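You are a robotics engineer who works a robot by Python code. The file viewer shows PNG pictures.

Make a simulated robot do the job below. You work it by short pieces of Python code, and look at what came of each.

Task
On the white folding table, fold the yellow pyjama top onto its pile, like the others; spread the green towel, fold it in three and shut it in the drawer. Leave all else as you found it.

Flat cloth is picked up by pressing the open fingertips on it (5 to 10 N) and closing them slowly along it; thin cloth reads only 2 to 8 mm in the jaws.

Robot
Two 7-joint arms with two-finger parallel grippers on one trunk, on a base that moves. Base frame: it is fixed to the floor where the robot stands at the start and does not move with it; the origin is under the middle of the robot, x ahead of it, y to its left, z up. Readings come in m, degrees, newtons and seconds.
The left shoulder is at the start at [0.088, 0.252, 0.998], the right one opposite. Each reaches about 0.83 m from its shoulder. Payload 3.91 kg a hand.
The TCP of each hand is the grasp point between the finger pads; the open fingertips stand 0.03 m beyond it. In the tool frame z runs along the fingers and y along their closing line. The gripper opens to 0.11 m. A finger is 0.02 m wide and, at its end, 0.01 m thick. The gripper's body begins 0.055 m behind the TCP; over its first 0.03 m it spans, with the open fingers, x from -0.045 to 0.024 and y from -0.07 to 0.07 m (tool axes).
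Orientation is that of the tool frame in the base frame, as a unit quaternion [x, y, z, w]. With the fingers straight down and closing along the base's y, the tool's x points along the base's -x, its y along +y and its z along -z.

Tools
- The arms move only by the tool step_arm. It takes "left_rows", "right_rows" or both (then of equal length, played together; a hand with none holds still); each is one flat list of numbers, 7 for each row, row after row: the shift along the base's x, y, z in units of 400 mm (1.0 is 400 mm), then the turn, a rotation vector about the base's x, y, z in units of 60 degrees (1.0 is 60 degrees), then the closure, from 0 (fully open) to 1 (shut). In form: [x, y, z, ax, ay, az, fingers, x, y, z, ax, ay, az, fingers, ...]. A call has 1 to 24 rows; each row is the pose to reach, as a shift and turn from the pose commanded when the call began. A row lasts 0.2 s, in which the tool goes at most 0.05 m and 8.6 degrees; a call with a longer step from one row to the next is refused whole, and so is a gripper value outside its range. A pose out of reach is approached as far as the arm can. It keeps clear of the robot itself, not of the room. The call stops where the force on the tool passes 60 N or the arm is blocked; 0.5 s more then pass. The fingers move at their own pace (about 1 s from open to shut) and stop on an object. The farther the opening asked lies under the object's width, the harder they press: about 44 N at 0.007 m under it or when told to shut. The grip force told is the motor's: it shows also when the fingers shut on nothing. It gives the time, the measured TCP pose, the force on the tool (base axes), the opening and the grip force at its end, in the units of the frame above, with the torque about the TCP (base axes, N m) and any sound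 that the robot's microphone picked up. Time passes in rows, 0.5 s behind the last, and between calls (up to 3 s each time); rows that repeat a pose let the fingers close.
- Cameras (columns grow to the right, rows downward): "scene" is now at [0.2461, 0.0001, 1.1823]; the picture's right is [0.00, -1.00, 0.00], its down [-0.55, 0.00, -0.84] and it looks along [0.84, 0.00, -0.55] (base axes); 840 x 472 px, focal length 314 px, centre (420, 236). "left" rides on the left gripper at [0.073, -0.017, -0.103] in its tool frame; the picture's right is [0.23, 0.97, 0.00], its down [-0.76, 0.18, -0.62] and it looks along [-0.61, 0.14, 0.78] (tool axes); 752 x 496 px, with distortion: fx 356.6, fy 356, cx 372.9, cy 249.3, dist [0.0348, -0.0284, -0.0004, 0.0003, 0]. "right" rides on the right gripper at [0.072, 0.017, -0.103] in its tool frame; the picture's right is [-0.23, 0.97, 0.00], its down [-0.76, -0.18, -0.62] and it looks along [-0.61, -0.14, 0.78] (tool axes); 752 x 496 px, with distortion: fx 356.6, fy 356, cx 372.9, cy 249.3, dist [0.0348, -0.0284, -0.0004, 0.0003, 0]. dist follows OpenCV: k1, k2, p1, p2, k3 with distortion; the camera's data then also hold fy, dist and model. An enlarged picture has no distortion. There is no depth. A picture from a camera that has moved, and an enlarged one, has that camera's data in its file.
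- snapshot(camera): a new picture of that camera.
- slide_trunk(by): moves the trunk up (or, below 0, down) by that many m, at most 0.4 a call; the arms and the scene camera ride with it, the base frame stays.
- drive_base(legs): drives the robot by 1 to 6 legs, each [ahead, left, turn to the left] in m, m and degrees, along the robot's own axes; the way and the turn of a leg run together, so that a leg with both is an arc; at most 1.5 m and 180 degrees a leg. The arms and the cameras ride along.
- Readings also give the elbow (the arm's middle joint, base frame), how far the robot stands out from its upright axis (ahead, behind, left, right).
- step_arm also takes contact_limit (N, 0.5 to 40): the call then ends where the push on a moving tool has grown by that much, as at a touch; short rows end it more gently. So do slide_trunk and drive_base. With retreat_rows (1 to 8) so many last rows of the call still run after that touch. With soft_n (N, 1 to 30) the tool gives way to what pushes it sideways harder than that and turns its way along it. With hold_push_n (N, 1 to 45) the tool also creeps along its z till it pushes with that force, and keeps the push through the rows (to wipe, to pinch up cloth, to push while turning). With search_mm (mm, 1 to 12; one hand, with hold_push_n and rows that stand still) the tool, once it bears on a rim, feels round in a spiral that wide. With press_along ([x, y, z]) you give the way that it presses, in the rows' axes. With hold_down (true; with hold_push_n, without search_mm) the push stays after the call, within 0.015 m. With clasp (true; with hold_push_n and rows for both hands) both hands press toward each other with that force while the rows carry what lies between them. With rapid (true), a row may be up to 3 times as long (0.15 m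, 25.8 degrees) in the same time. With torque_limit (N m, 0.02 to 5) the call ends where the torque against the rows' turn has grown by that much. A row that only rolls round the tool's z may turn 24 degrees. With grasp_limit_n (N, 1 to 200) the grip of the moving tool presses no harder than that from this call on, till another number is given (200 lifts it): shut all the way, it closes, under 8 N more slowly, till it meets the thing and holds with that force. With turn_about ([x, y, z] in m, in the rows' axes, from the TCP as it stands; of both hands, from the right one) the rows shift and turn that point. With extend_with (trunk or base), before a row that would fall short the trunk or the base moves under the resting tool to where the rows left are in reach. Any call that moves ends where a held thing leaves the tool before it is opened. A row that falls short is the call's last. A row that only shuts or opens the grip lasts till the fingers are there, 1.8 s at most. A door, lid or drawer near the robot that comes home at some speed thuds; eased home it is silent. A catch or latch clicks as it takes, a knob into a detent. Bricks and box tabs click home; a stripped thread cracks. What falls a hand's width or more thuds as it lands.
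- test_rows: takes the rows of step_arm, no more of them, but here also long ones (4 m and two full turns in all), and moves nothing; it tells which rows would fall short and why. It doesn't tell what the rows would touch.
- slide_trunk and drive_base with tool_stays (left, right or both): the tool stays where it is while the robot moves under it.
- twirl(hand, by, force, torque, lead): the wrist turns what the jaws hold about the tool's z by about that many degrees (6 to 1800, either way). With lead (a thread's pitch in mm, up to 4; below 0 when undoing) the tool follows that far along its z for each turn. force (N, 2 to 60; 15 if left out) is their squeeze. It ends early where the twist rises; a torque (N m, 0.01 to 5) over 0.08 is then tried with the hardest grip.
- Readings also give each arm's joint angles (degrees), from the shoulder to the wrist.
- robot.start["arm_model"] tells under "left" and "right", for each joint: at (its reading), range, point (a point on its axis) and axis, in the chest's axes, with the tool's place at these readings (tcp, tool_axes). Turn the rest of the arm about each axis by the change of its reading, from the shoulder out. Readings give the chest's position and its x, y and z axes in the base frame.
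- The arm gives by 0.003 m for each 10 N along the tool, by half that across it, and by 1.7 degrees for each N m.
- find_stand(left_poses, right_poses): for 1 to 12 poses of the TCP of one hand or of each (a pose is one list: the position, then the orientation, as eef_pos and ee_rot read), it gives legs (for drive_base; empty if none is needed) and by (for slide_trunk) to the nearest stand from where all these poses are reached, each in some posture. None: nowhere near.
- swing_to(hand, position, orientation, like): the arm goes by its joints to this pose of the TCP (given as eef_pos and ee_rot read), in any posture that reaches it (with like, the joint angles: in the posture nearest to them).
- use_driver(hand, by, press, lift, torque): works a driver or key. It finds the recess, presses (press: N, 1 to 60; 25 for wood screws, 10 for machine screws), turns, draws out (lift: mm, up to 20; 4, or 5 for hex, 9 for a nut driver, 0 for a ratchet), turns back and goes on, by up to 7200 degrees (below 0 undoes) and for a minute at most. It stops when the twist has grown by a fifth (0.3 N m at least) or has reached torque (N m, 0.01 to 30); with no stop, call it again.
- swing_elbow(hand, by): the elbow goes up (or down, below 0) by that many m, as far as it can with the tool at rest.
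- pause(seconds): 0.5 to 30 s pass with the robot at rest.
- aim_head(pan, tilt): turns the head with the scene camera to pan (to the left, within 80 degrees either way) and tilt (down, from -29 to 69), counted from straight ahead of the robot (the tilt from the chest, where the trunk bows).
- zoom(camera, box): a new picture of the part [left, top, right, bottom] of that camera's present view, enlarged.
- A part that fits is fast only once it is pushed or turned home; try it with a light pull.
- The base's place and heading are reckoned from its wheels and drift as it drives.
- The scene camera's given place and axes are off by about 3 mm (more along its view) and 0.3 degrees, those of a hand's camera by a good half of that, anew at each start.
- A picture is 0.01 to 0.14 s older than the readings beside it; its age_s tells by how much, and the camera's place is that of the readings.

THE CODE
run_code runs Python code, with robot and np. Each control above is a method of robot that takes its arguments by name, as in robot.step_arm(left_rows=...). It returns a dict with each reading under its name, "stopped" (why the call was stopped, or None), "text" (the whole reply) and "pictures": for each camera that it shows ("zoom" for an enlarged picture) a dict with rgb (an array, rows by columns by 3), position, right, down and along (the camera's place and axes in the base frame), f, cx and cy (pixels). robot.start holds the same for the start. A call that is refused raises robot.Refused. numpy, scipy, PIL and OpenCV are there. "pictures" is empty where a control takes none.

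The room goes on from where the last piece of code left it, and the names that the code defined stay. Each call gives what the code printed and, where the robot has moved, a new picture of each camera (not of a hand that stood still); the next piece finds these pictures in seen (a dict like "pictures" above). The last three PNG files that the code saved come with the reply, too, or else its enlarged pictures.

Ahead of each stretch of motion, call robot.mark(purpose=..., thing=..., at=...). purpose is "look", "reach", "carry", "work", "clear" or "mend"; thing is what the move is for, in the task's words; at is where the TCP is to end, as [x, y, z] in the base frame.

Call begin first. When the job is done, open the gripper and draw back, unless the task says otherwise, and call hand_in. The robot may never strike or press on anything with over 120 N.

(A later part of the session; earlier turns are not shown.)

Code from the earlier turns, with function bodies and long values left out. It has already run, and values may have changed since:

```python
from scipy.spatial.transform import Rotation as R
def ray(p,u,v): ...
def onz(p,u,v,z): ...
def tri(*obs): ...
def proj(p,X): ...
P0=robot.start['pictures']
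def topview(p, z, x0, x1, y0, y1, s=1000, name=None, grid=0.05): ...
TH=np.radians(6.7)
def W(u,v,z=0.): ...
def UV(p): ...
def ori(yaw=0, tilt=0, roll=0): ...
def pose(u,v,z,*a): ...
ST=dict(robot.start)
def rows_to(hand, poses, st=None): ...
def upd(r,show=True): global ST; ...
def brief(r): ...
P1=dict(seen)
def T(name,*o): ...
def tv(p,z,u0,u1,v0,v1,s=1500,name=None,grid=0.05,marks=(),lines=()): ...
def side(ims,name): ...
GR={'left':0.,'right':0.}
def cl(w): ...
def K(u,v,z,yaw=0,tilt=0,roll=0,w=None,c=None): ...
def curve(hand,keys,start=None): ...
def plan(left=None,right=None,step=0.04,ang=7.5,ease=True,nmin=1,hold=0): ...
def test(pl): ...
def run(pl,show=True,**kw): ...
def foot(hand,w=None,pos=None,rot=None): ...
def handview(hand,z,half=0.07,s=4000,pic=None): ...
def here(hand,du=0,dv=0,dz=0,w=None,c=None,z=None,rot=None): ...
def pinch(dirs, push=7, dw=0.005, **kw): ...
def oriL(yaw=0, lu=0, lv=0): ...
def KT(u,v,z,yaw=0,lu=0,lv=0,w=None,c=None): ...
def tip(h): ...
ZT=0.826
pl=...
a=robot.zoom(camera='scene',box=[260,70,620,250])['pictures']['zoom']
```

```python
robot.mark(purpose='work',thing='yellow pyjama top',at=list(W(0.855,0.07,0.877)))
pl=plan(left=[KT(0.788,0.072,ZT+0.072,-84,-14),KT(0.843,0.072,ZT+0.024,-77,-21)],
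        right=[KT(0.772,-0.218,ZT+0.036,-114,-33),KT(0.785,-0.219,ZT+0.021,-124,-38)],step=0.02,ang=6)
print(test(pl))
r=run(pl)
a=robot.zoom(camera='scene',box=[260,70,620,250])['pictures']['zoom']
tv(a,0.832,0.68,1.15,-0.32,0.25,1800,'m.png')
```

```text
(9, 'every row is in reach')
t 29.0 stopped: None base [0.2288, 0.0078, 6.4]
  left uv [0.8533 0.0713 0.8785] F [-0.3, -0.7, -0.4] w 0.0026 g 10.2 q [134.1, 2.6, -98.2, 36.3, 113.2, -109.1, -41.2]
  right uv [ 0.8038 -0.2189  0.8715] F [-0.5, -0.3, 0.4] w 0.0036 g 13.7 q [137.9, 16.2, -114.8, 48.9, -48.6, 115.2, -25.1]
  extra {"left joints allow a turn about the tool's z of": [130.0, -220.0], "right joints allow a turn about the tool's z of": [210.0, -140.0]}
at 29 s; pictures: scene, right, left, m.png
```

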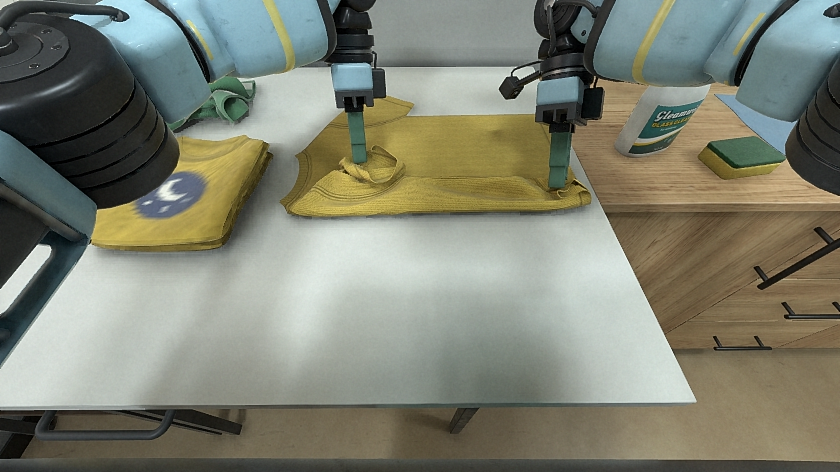

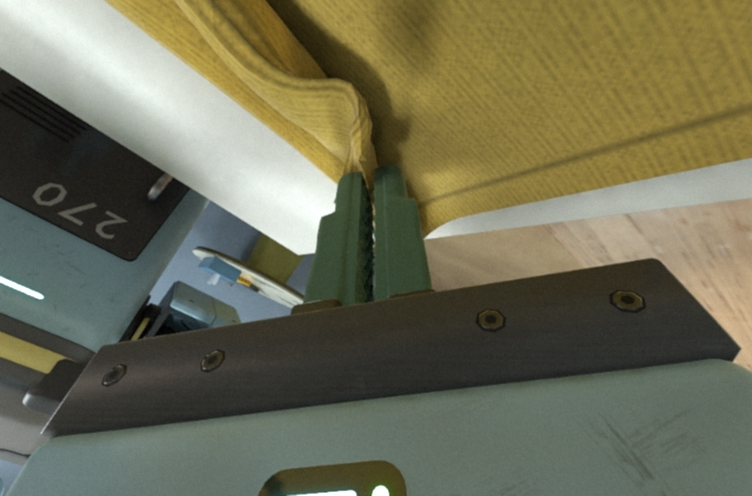

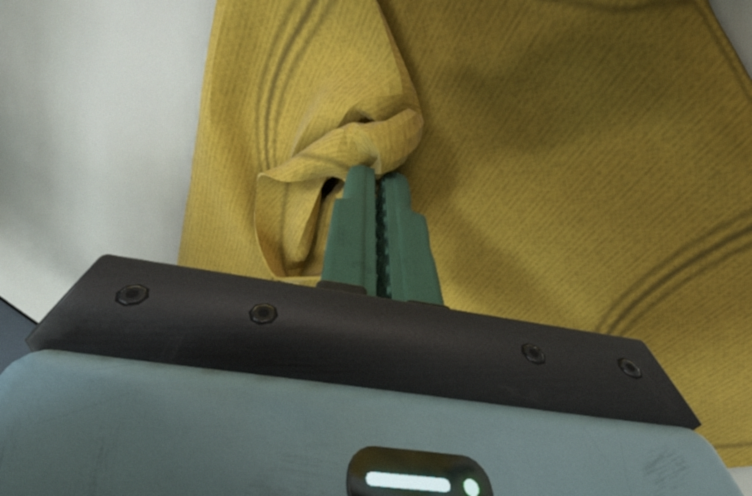

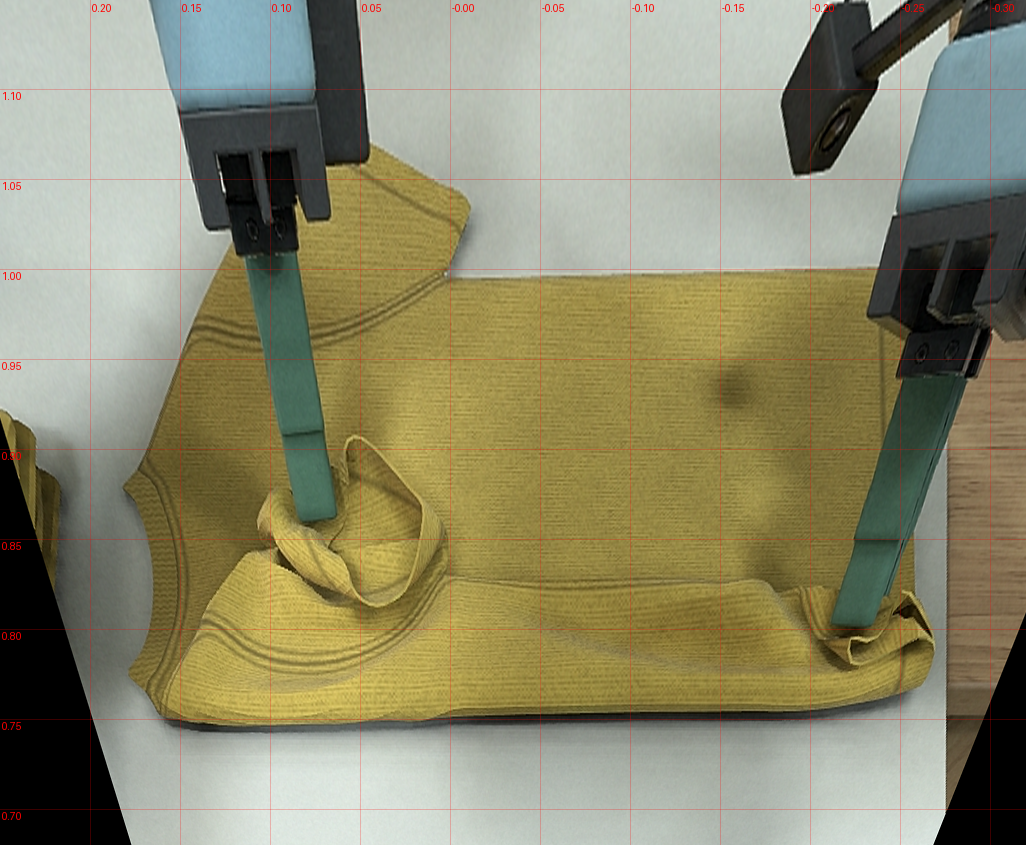

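```python
robot.mark(purpose='clear',thing='yellow pyjama top',at=list(W(0.91,0.07,0.93)))
first={h:[here(h,w=0.016)] for h in('left','right')}
GR['left']=GR['right']=cl(0.016)
pl=plan(left=[KT(0.865,0.070,ZT+0.021,-77,-12,w=0.026),KT(0.90,0.068,ZT+0.022,-80,0),KT(0.92,0.068,ZT+0.075,-85,6,w=0.036)],
        right=[KT(0.803,-0.222,ZT+0.022,-124,-24,w=0.026),KT(0.835,-0.232,ZT+0.024,-120,-10),KT(0.855,-0.232,ZT+0.075,-110,0,w=0.036)],step=0.02,ang=7)
pl={h:first[h]+pl[h] for h in pl}
print(test(pl))
r=run(pl)
a=robot.zoom(camera='scene',box=[260,70,620,250])['pictures']['zoom']
tv(a,0.832,0.68,1.15,-0.32,0.25,1800,'m.png')
```

```text
(10, 'every row is in reach')
t 31.7 stopped: None base [0.2288, 0.0078, 6.4]
  left uv [0.9174 0.0686 0.9303] F [0.0, -0.4, -0.1] w 0.0361 g 0.0 q [141.1, 5.7, -99.4, 44.2, 102.6, -91.1, -46.6]
  right uv [ 0.8546 -0.2326  0.9302] F [-0.6, -0.2, 0.1] w 0.0343 g 0.2 q [151.5, 27.5, -113.6, 71.3, -64.9, 87.6, -31.6]
  extra {"left joints allow a turn about the tool's z of": [120.0, -220.0], "right joints allow a turn about the tool's z of": [210.0, -140.0]}
at 32 s; pictures: scene, right, left, m.png
```

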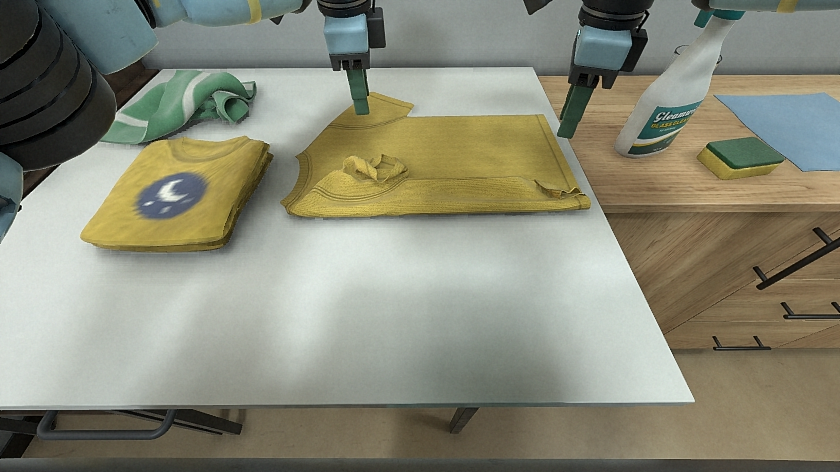

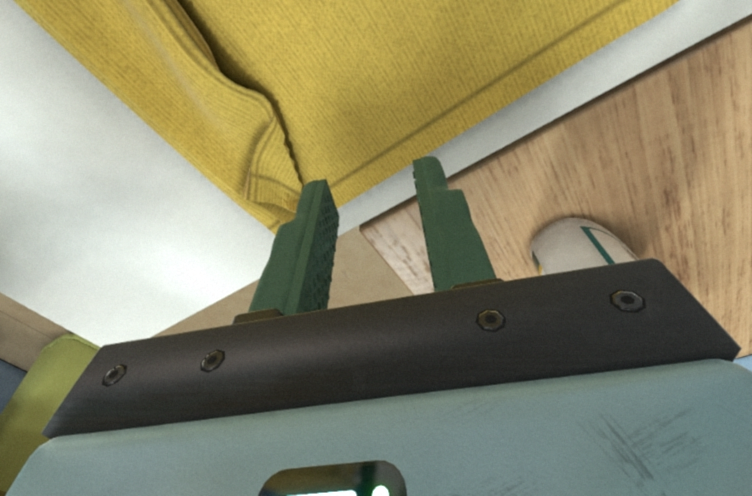

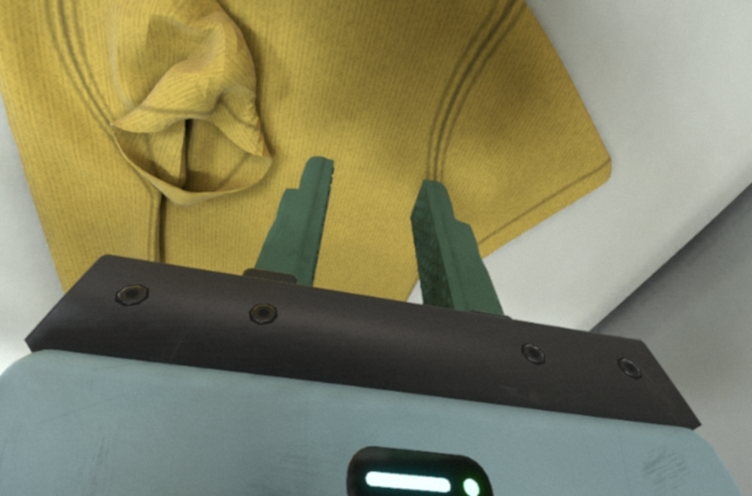

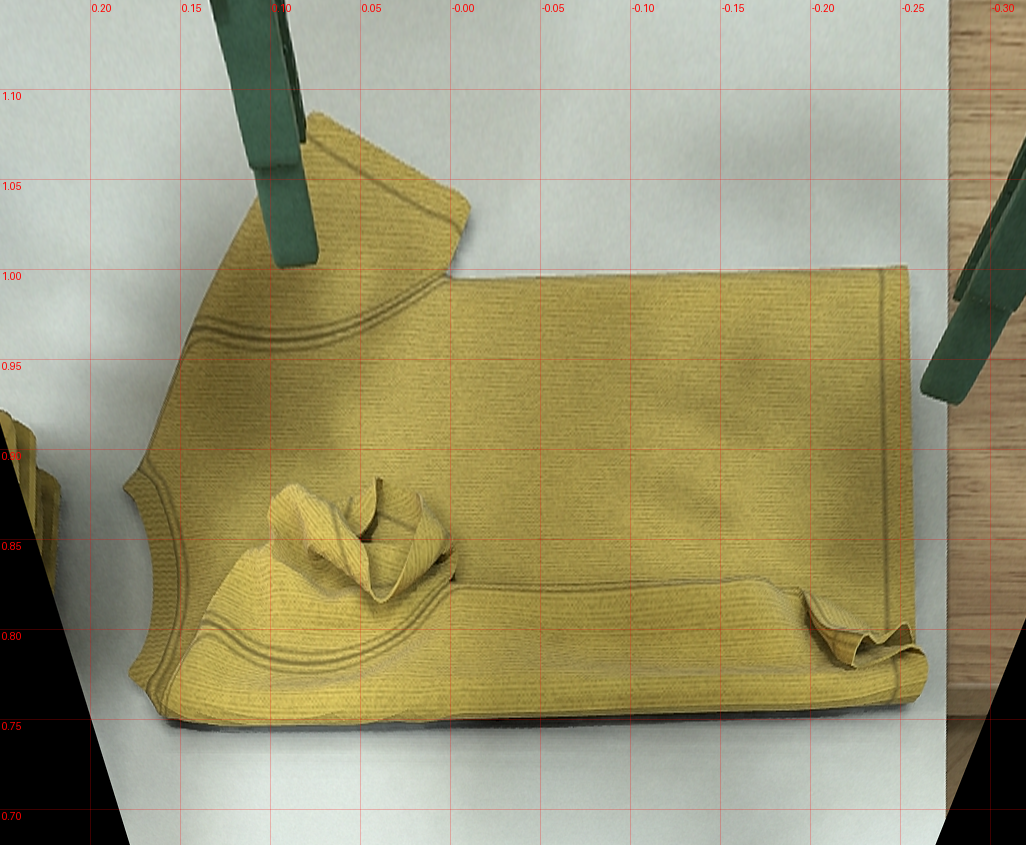

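```python
A1=robot.zoom(camera='scene',box=[320,135,440,205])['pictures']['zoom']
A2=robot.zoom(camera='left',box=[60,0,360,230])['pictures']['zoom']
A3=robot.zoom(camera='scene',box=[500,160,610,222])['pictures']['zoom']
P2=dict(seen)
```

```text
at 32 s; pictures: 081_zoom.png, 082_zoom.png, 083_zoom.png
```

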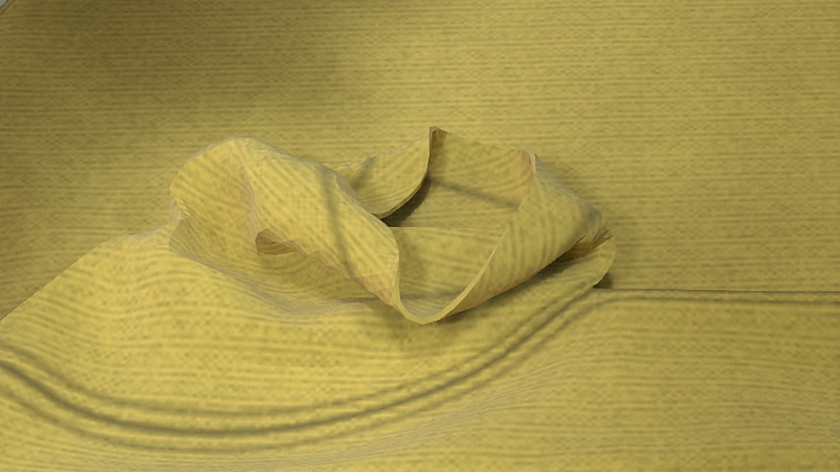

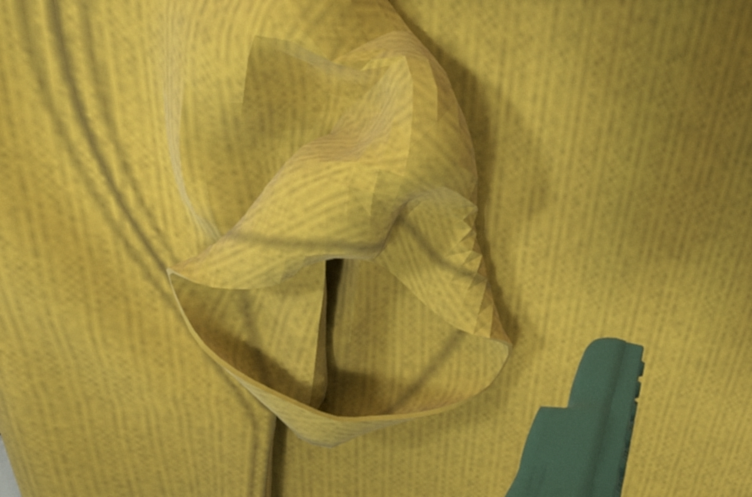

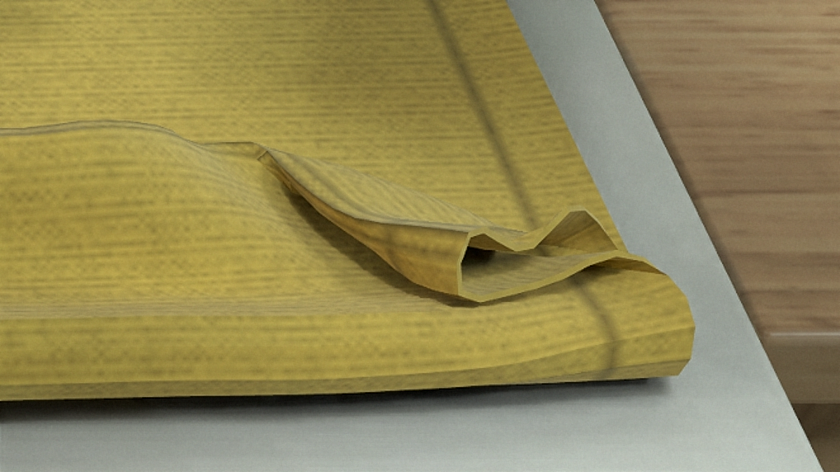

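```python
T('near rim',(A1,410,318),(A2,168,271))
T('far rim',(A1,432,128),(A2,510,345))
T('right rim',(A1,532,152),(A2,330,415))
T('mid',(A1,385,220),(A2,378,256))
T('seam bump',(A1,258,235),(A2,254,37))
T('top bump',(A1,240,140),(A2,408,58))
T('pit',(A1,596,288),(A2,277,418))
A4=robot.zoom(camera='right',box=[130,20,370,250])['pictures']['zoom']
```

```text
near rim [0.8004 0.0397 0.8462] [0.0014, 0.0014]
far rim [0.8756 0.0397 0.8391] [0.0001, 0.0001]
right rim [0.8385 0.0159 0.8583] [0.0034, 0.0034]
mid [0.8429 0.0507 0.8368] [0.0027, 0.0027]
seam bump [0.8233 0.0841 0.8464] [0.0109, 0.0109]
top bump [0.8518 0.0906 0.85  ] [0.0105, 0.0105]
pit [0.819  0.0001 0.8382] [0.0008, 0.0008]
at 32 s; pictures: 084_zoom.png
```

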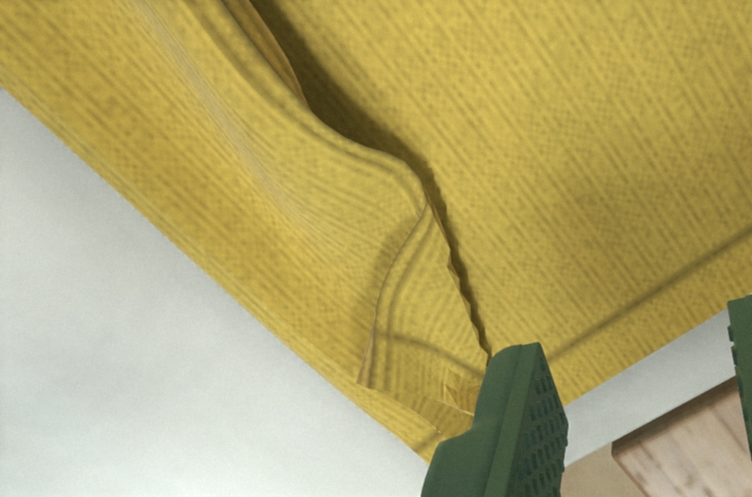

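```python
T('kink',(A3,265,150),(A4,427,203))
T('corner a',(A3,460,294),(A4,358,380))
T('corner b',(A3,470,234),(A4,358,380))
T('corner c',(A3,482,301),(A4,372,390))
T('hemline',(A3,392,224),(A4,378,338))
T('hemline2',(A3,392,264),(A4,368,335))
for z in(0.83,0.84,0.85): print(z,UV(onz(A4,358,380,z)),UV(onz(A3,460,294,z)),UV(onz(A3,470,234,z)))
side([tv(A3,0.842,0.73,0.85,-0.28,-0.15,4000,grid=0.02),tv(A4,0.842,0.73,0.85,-0.28,-0.15,4000,grid=0.02)],'m.png')
side([tv(A1,0.845,0.77,0.91,-0.02,0.13,4000,grid=0.02),tv(A2,0.845,0.77,0.91,-0.02,0.13,4000,grid=0.02)],'m2.png')
```

```text
kink [ 0.8171 -0.1939  0.8357] [0.0002, 0.0002]
corner a [ 0.7704 -0.2178  0.8428] [0.0011, 0.0011]
corner b [ 0.7761 -0.2166  0.8521] [0.0001, 0.0001]
corner c [ 0.7703 -0.2225  0.8411] [0.0012, 0.0012]
hemline [ 0.7863 -0.2099  0.8452] [0.0022, 0.0022]
hemline2 [ 0.7812 -0.2096  0.8398] [0.0015, 0.0015]
0.83 [ 0.7613 -0.2221  0.83  ] [ 0.7828 -0.2246  0.83  ] [ 0.7992 -0.2311  0.83  ]
0.84 [ 0.768  -0.2195  0.84  ] [ 0.7729 -0.2183  0.84  ] [ 0.7888 -0.2246  0.84  ]
0.85 [ 0.7747 -0.217   0.85  ] [ 0.763 -0.212  0.85 ] [ 0.7783 -0.2181  0.85  ]
at 32 s; pictures: m.png, m2.png
```

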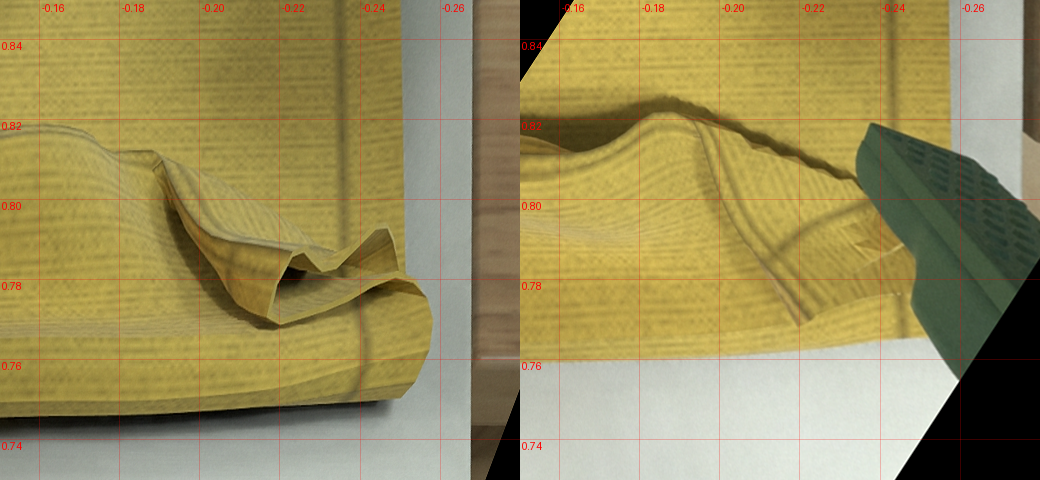

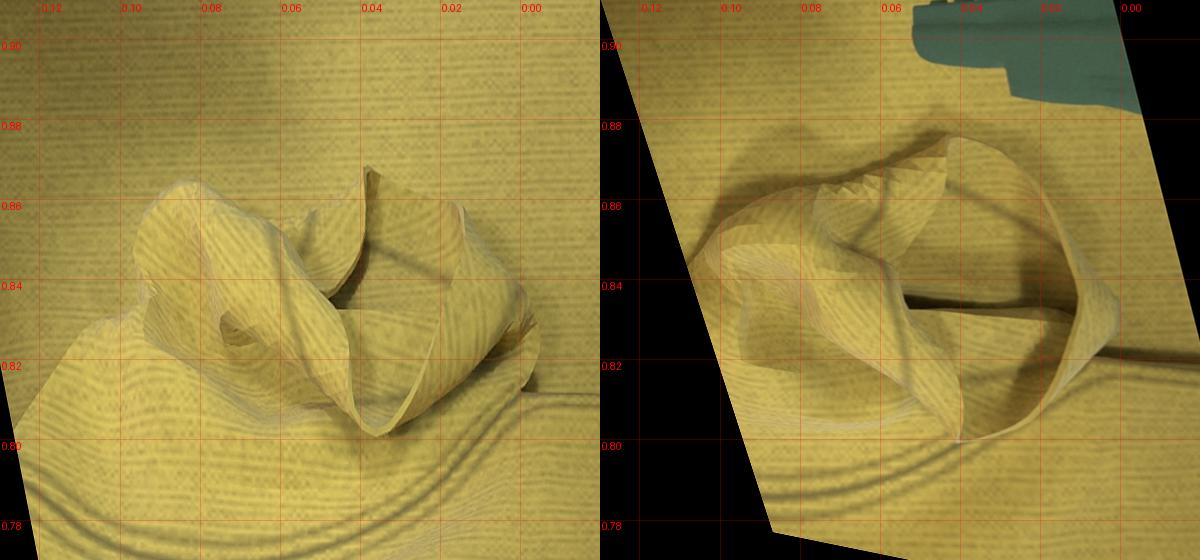

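```python
robot.mark(purpose='mend',thing='yellow pyjama top',at=list(W(0.91,0.06,0.865)))
pl=plan(left=[KT(0.82,0.042,0.885,-88,0),KT(0.806,0.040,0.852,-88,0),KT(0.808,0.040,0.838,-88,0)],
        right=[KT(0.765,-0.214,0.885,-113,0,c=1),KT(0.752,-0.209,0.855,-115,0),KT(0.754,-0.210,0.841,-115,0)],step=0.035,ease=True)
s={h:pl[h][-1] for h in pl}
r=run(pl)
pl=plan(left=[KT(0.85,0.048,0.836,-88,0),KT(0.895,0.058,0.833,-88,0),KT(0.912,0.062,0.833,-88,0),KT(0.925,0.064,0.895,-88,5)],
        right=[KT(0.79,-0.226,0.838,-115,0),KT(0.822,-0.242,0.833,-115,0),KT(0.836,-0.248,0.833,-115,0),KT(0.855,-0.245,0.895,-115,0,w=0.02)],step=0.016)
print(test(pl))
r=run(pl)
a=robot.zoom(camera='scene',box=[260,70,620,250])['pictures']['zoom']
tv(a,0.832,0.68,1.15,-0.32,0.25,1800,'m.png')
```

```text
t 33.4 stopped: None base [0.2288, 0.0078, 6.4]
  left uv [0.808  0.0397 0.8682] F [0.0, 0.2, -0.1] w 0.0361 g 0.0 q [139.4, 16.4, -100.2, 79.8, 103.6, -86.3, -25.8]
  right uv [ 0.7542 -0.2104  0.8711] F [0.0, 0.1, 0.1] w 0.0 g 31.1 q [150.8, 38.0, -112.6, 102.4, -72.0, 79.8, -6.5]
  extra {"left joints allow a turn about the tool's z of": [140.0, -220.0], "right joints allow a turn about the tool's z of": [190.0, -160.0]}
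(13, 'every row is in reach')
t 36.7 stopped: None base [0.2288, 0.0078, 6.4]
  left uv [0.9228 0.064  0.9249] F [0.1, -0.3, -0.3] w 0.0361 g 0.0 q [139.9, 2.9, -99.1, 38.6, 102.7, -91.9, -52.9]
  right uv [ 0.8547 -0.2445  0.9256] F [-0.3, -0.4, 0.4] w 0.0208 g 0.1 q [149.5, 29.8, -110.4, 72.3, -68.3, 88.8, -26.7]
  extra {"left joints allow a turn about the tool's z of": [120.0, -230.0], "right joints allow a turn about the tool's z of": [210.0, -140.0]}
at 37 s; pictures: scene, right, left, m.png
```

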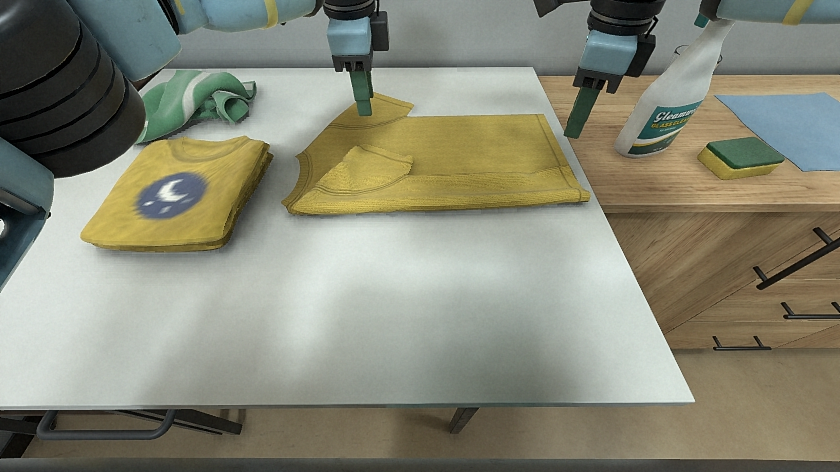

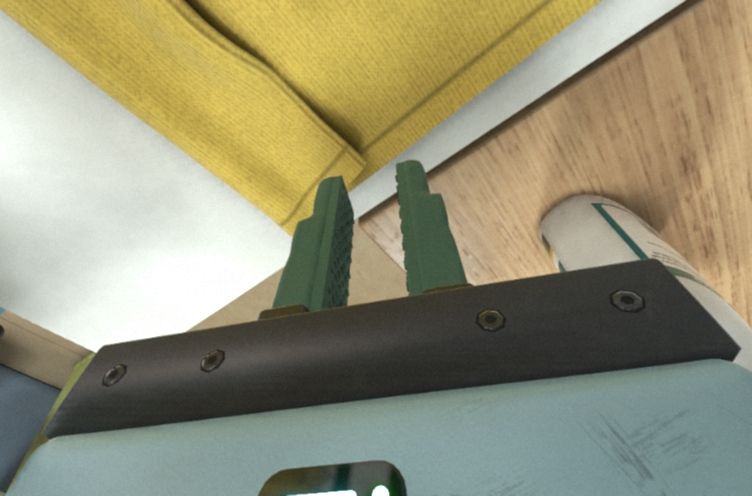

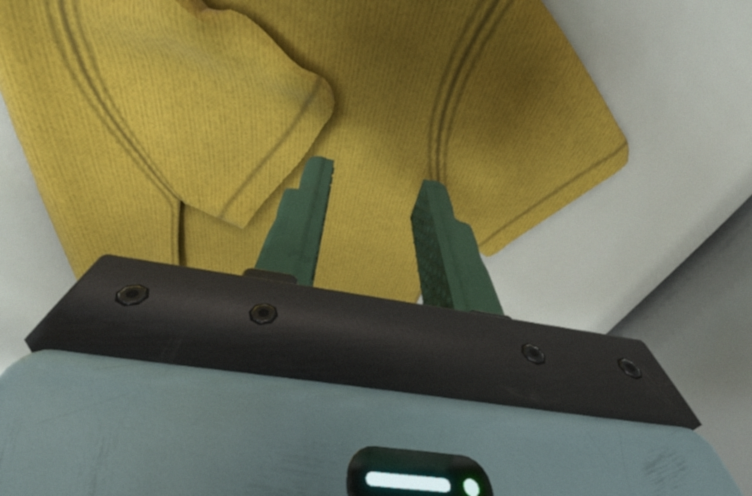

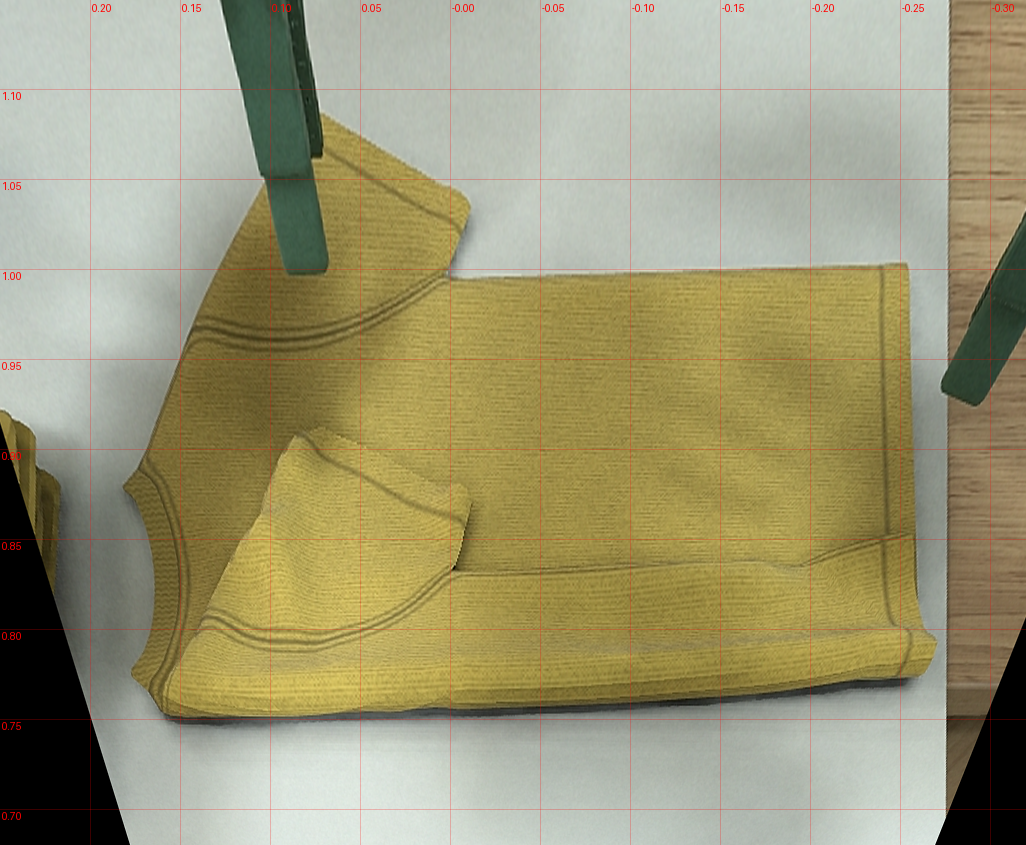

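```python
S=seen['scene']
T('bottle label',(P0['scene'],548,177),(S,671,118))
T('bottle neck',(P0['scene'],558,118),(S,727,13))
T('sponge',(P1['scene'],718,300),(S,723,179))
print('leg R',UV(onz(S,455,432,0)))
def base_pose():
    x,y,h=ST['robot x, y, heading'];return np.array([x,y,0.]),R.from_euler('z',h,degrees=True)
def as_from(stand,keys):
    # express keys so that testing them from here equals testing from `stand` (u,v,heading to the table)
    p0,r0=base_pose();p1=W(stand[0],stand[1]);r1=R.from_euler('z',np.degrees(TH)+stand[2],degrees=True)
    M=r0*r1.inv()
    return [(p0+M.apply(k[0]-p1),M*k[1],k[2]) for k in keys]
def KO(u,v,z,yaw=0,tilt=0,w=None,c=None):
    r=ori(yaw,tilt)
    return (W(u,v,z)-r.apply([0,0,0.03]),r,c if c is not None else (None if w is None else cl(w)))
L=[KO(1.072,0.068,0.86,-50,22,w=0.03),KO(1.072,0.068,0.83,-50,22),KT(0.94,0.07,0.945,-75,20),KT(0.82,0.07,0.85,-95,30),KT(0.76,0.06,0.84,-95,5)]
Rk=[KO(0.992,-0.232,0.86,-145,-10,w=0.03),KO(0.992,-0.232,0.83,-145,-10),KT(0.945,-0.22,0.875,-100,20),KT(0.915,-0.22,0.847,-70,35),KT(0.86,-0.24,0.835,-65,5)]
for stand in((0.31,0.07,-8),(0.32,0.09,-10),(0.33,0.11,-10)):
    print(stand,test(plan(left=as_from(stand,L))),test(plan(right=as_from(stand,Rk))))
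```

```text
bottle label [ 0.8909 -0.4021  0.8951] [0.0038, 0.0038]
bottle neck [ 0.9373 -0.4207  1.0159] [0.0033, 0.0033]
sponge [ 0.8692 -0.5427  0.7894] [0.0011, 0.0011]
leg R [ 0.5832 -0.1299  0.    ]
(0.31, 0.07, -8) (23, 'every row is in reach') (21, 'every row is in reach')
(0.32, 0.09, -10) (23, 'every row is in reach') (21, 'every row is in reach')
(0.33, 0.11, -10) (23, 'every row is in reach') (21, 'every row is in reach')
at 37 s; pictures: scene
```

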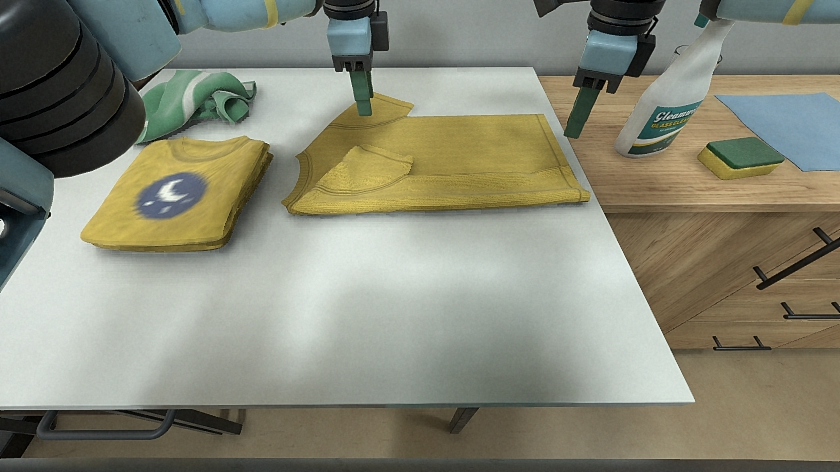

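```python
def leg_to(u,v,hd):
    p0,r0=base_pose();D=r0.inv().apply(W(u,v)-p0);th=np.radians(np.degrees(TH)+hd-ST['robot x, y, heading'][2])
    d=R.from_euler('z',-th/2).apply(D)/np.sinc(th/2/np.pi)
    return [float(d[0]),float(d[1]),float(np.degrees(th))]
robot.mark(purpose='reach',thing='yellow pyjama top',at=list(W(1.02,0.05,0.925)))
lg=leg_to(0.318,0.09,-10);print(lg)
r=upd(robot.drive_base(legs=[lg]));print(UV(base_pose()[0]))
```

```text
[0.07980556187072874, 0.11671253041468352, -9.7]
t 38.5 stopped: None base [0.2983, 0.1274, -2.9]
  left uv [1.011  0.0592 0.9251] F [-0.2, -0.4, -0.2] w 0.0361 g 0.1 q [139.9, 2.9, -99.1, 38.6, 102.7, -91.9, -52.9]
  right uv [ 0.8941 -0.2335  0.9254] F [-0.1, -0.6, 0.2] w 0.0208 g 0.1 q [149.5, 29.7, -110.3, 72.2, -68.2, 88.9, -26.8]
[0.3111 0.0917 0.    ]
at 38 s; pictures: scene, right, left
```

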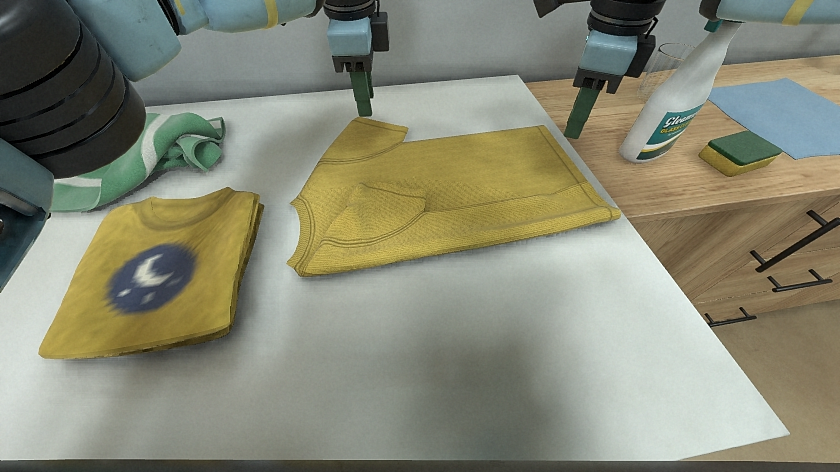

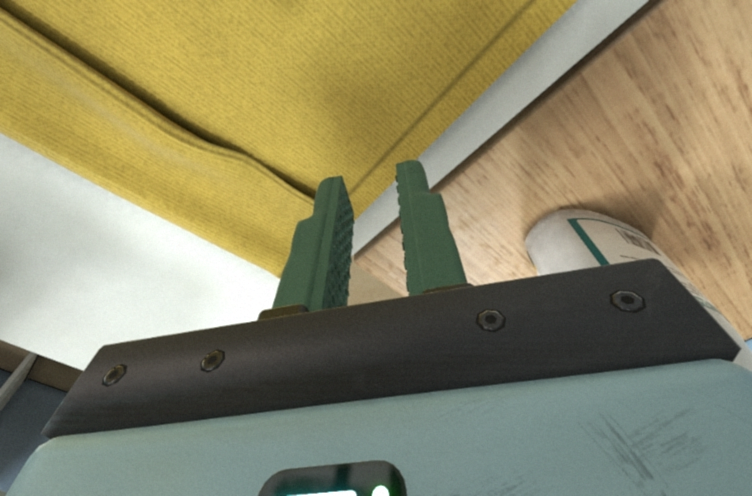

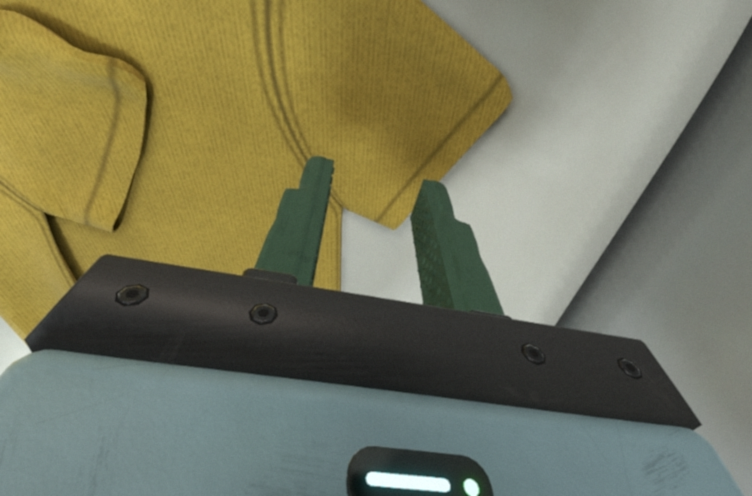

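```python
a=robot.zoom(camera='scene',box=[270,90,640,298])['pictures']['zoom']
tv(a,0.827,0.68,1.15,-0.32,0.25,1800,'m.png')
tv(seen['scene'],0.825,0.48,1.25,-0.35,0.62,1100,'all.png')
print(UV(onz(seen['left'],513,92,0.827)),UV(onz(seen['left'],393,229,0.827)),UV(onz(seen['left'],343,208,0.827)))
P3=dict(seen)
```

```text
[1.0931 0.0846 0.827 ] [ 1.0395 -0.0099  0.827 ] [1.0041 0.006  0.827 ]
at 38 s; pictures: m.png, all.png
```

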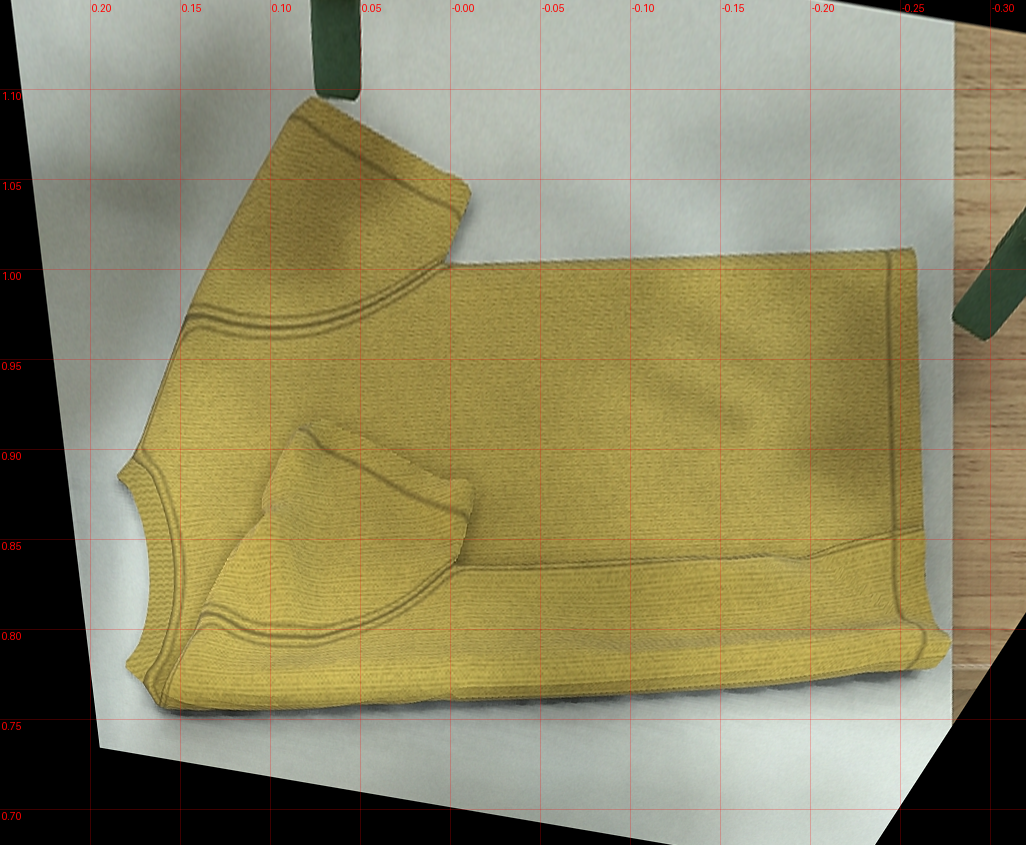

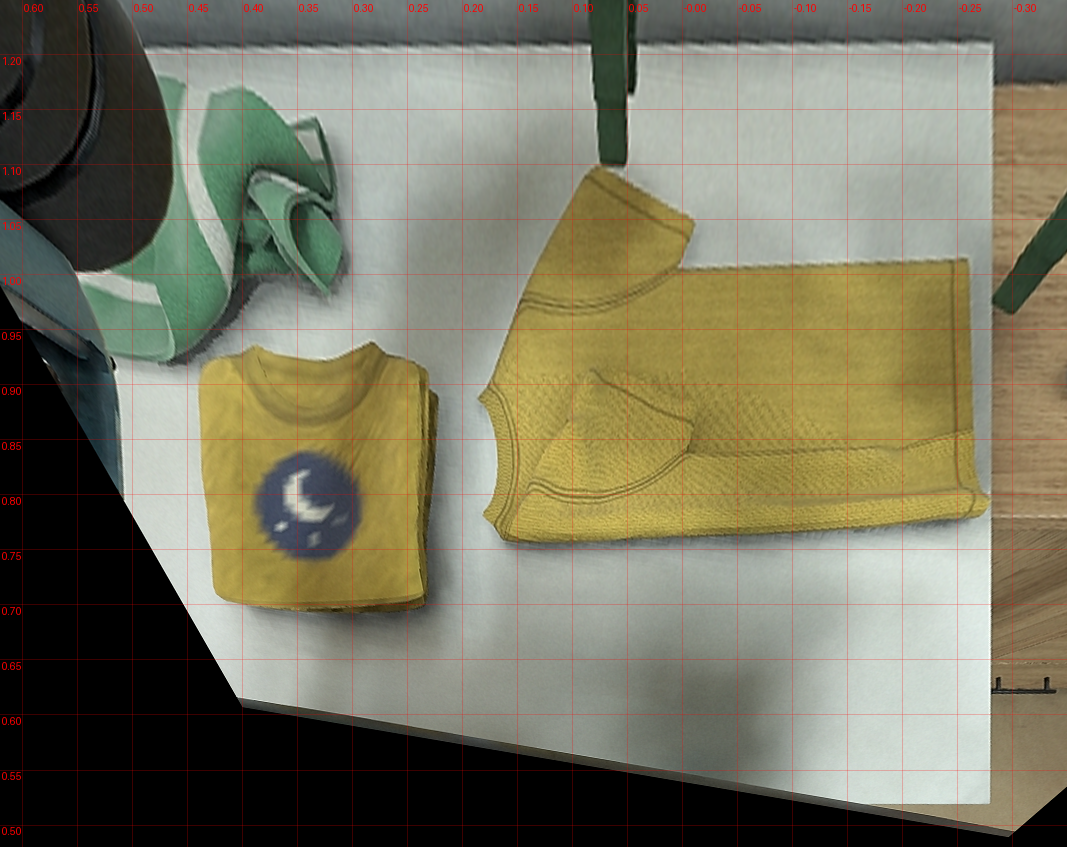

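```python
robot.mark(purpose='reach',thing='yellow pyjama top',at=list(W(1.067,0.069,0.875)))
pl=plan(left=[KO(1.065,0.060,0.878,-58,17,w=0.031),KO(1.074,0.060,0.848,-50,22)],
        right=[KO(0.975,-0.231,0.878,-138,-8,w=0.031),KO(0.992,-0.230,0.848,-145,-10)])
r=run(pl)
side([handview('left',0.826),handview('right',0.826)],'hv.png')
```

```text
t 40.9 stopped: None base [0.2986, 0.1278, -2.9]
  left uv [1.067  0.0695 0.8756] F [-0.1, -0.9, 0.3] w 0.0302 g 0.1 q [133.6, 11.5, -97.5, 44.0, 103.1, -69.6, -8.9]
  right uv [ 0.9884 -0.2318  0.8767] F [-0.3, -0.1, 0.4] w 0.0307 g 0.0 q [138.7, 18.9, -108.2, 46.0, -68.2, 79.3, -20.3]
  extra {"left joints allow a turn about the tool's z of": [160.0, -180.0], "right joints allow a turn about the tool's z of": [200.0, -150.0]}
at 41 s; pictures: scene, right, left, hv.png
```

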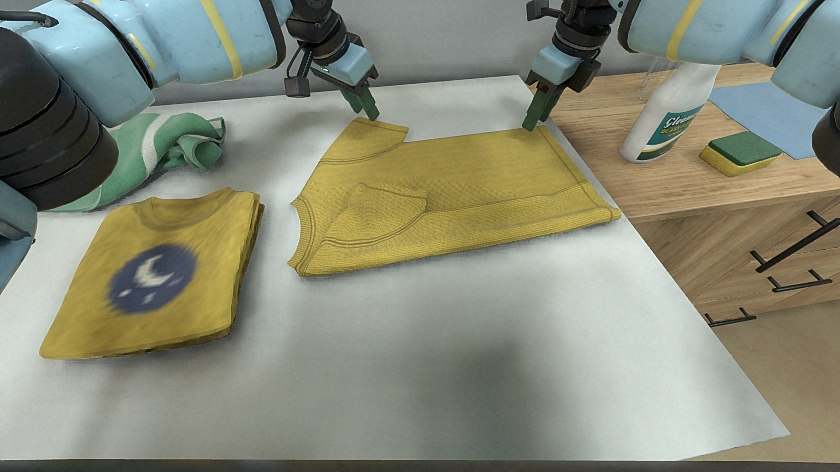

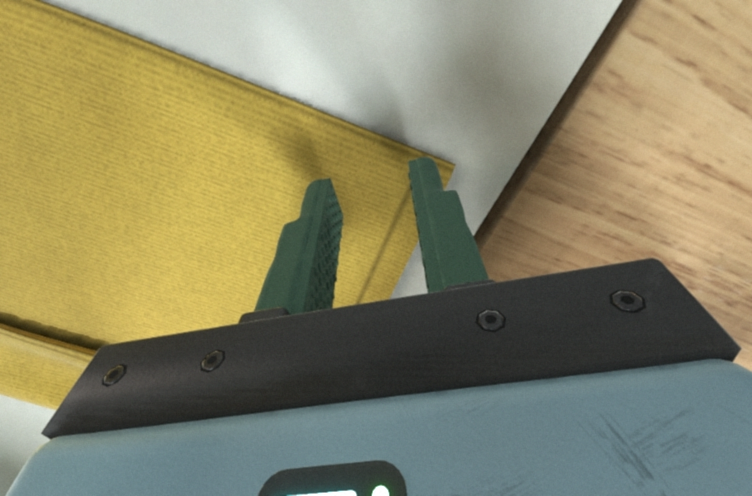

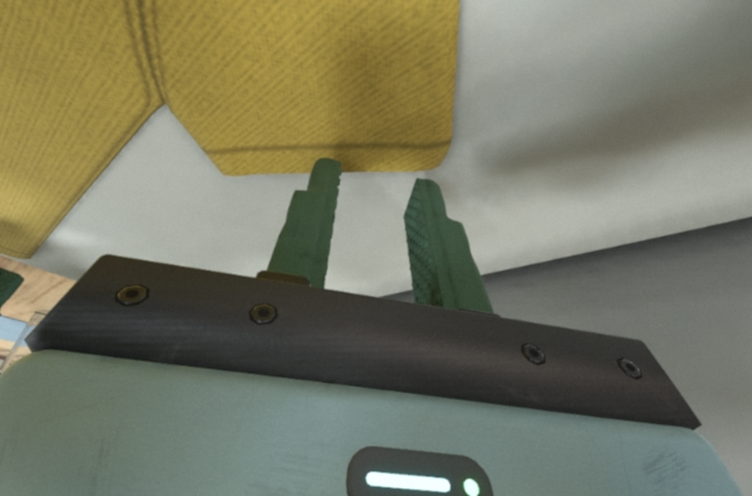

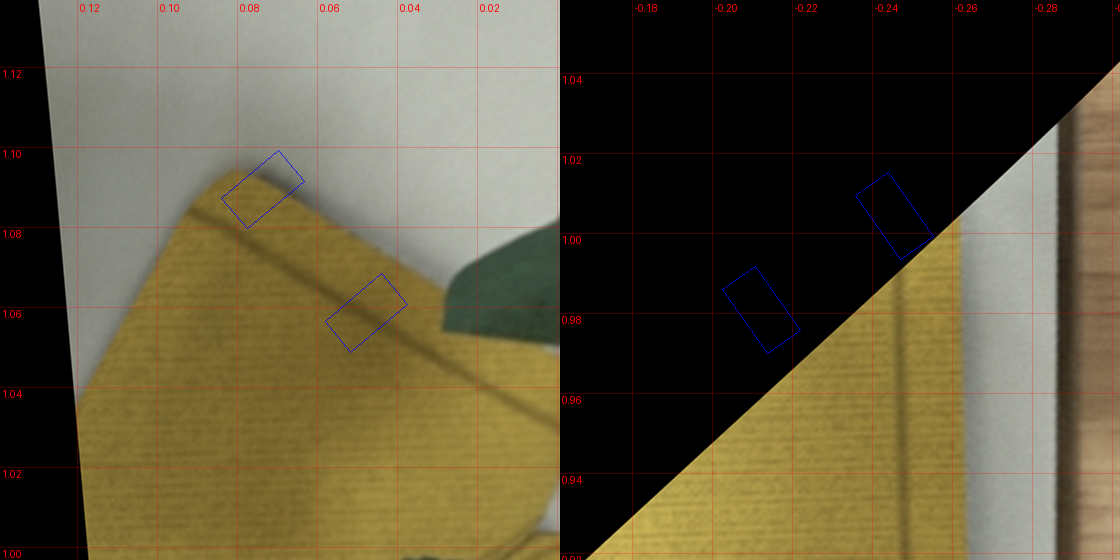

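```python
print(r['pictures'].keys())
side([handview('left',0.826),handview('right',0.826)],'hv.png')
```

```text
dict_keys([])
at 41 s; pictures: hv.png
```

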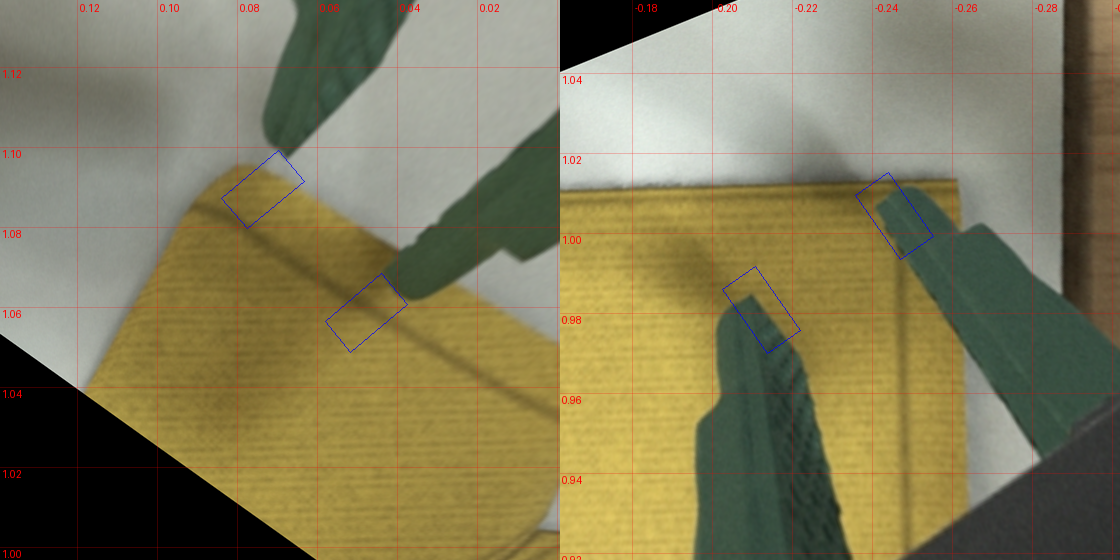

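```python
robot.mark(purpose='reach',thing='yellow pyjama top',at=list(W(1.067,0.069,0.857)))
pl={'left':[here('left',dz=-0.008),here('left',dz=-0.014)]+[here('left',dz=-0.016)]*4,
    'right':[here('right',0.001,-0.002,-0.008),here('right',0.001,-0.003,-0.014)]+[here('right',0.001,-0.003,-0.016)]*4}
r=run(pl,hold_push_n=7,press_along=[0,0,-1])
ok=all(4<r[h+'_wrist_force'][2]<12 for h in('left','right'))
if ok:
    robot.mark(purpose='work',thing='yellow pyjama top',at=list(W(1.056,0.06,0.857)))
    r=pinch({'left':(-0.014*0.77,-0.014*0.64),'right':(-0.014*.574,0.014*.819)},press_along=[0,0,-1])
    a=robot.zoom(camera='scene',box=[270,90,640,298])['pictures']['zoom']
    tv(a,0.827,0.68,1.15,-0.32,0.25,1800,'m.png')
print(tip('left'),tip('right'))
```

```text
t 42.3 stopped: None base [0.2986, 0.1278, -2.9]
  left uv [1.0668 0.069  0.8601] F [0.5, -0.8, 8.6] w 0.0299 g 0.0 q [131.9, 11.9, -97.2, 45.0, 101.7, -67.8, -8.5]
  right uv [ 0.9889 -0.2351  0.8593] F [0.9, 0.0, 6.8] w 0.0307 g 0.1 q [137.0, 19.5, -108.3, 46.5, -68.9, 77.4, -20.4]
  extra {'left_mean force': [1.35, -1.15, 9.88], 'right_mean force': [0.94, 0.07, 9.27], "left joints allow a turn about the tool's z of": [160.0, -180.0], "right joints allow a turn about the tool's z of": [200.0, -150.0]}
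t 49.1 stopped: None base [0.2986, 0.1278, -2.9]
  left uv [1.0567 0.0608 0.8599] F [0.5, 0.0, 7.5] w 0.0026 g 44.3 q [132.3, 12.6, -97.3, 48.9, 100.3, -67.7, -4.7]
  right uv [ 0.9812 -0.2241  0.8594] F [1.3, -0.6, 6.5] w 0.0031 g 9.3 q [137.9, 20.7, -108.5, 51.3, -69.4, 76.6, -16.6]
  extra {'left_mean force': [0.7, -0.48, 6.61], 'right_mean force': [1.36, -0.67, 7.16], "left joints allow a turn about the tool's z of": [160.0, -180.0], "right joints allow a turn about the tool's z of": [200.0, -150.0]}
[1.064  0.0522 0.8321] [ 0.9855 -0.2211  0.8299]
at 49 s; pictures: scene, right, left, m.png
```

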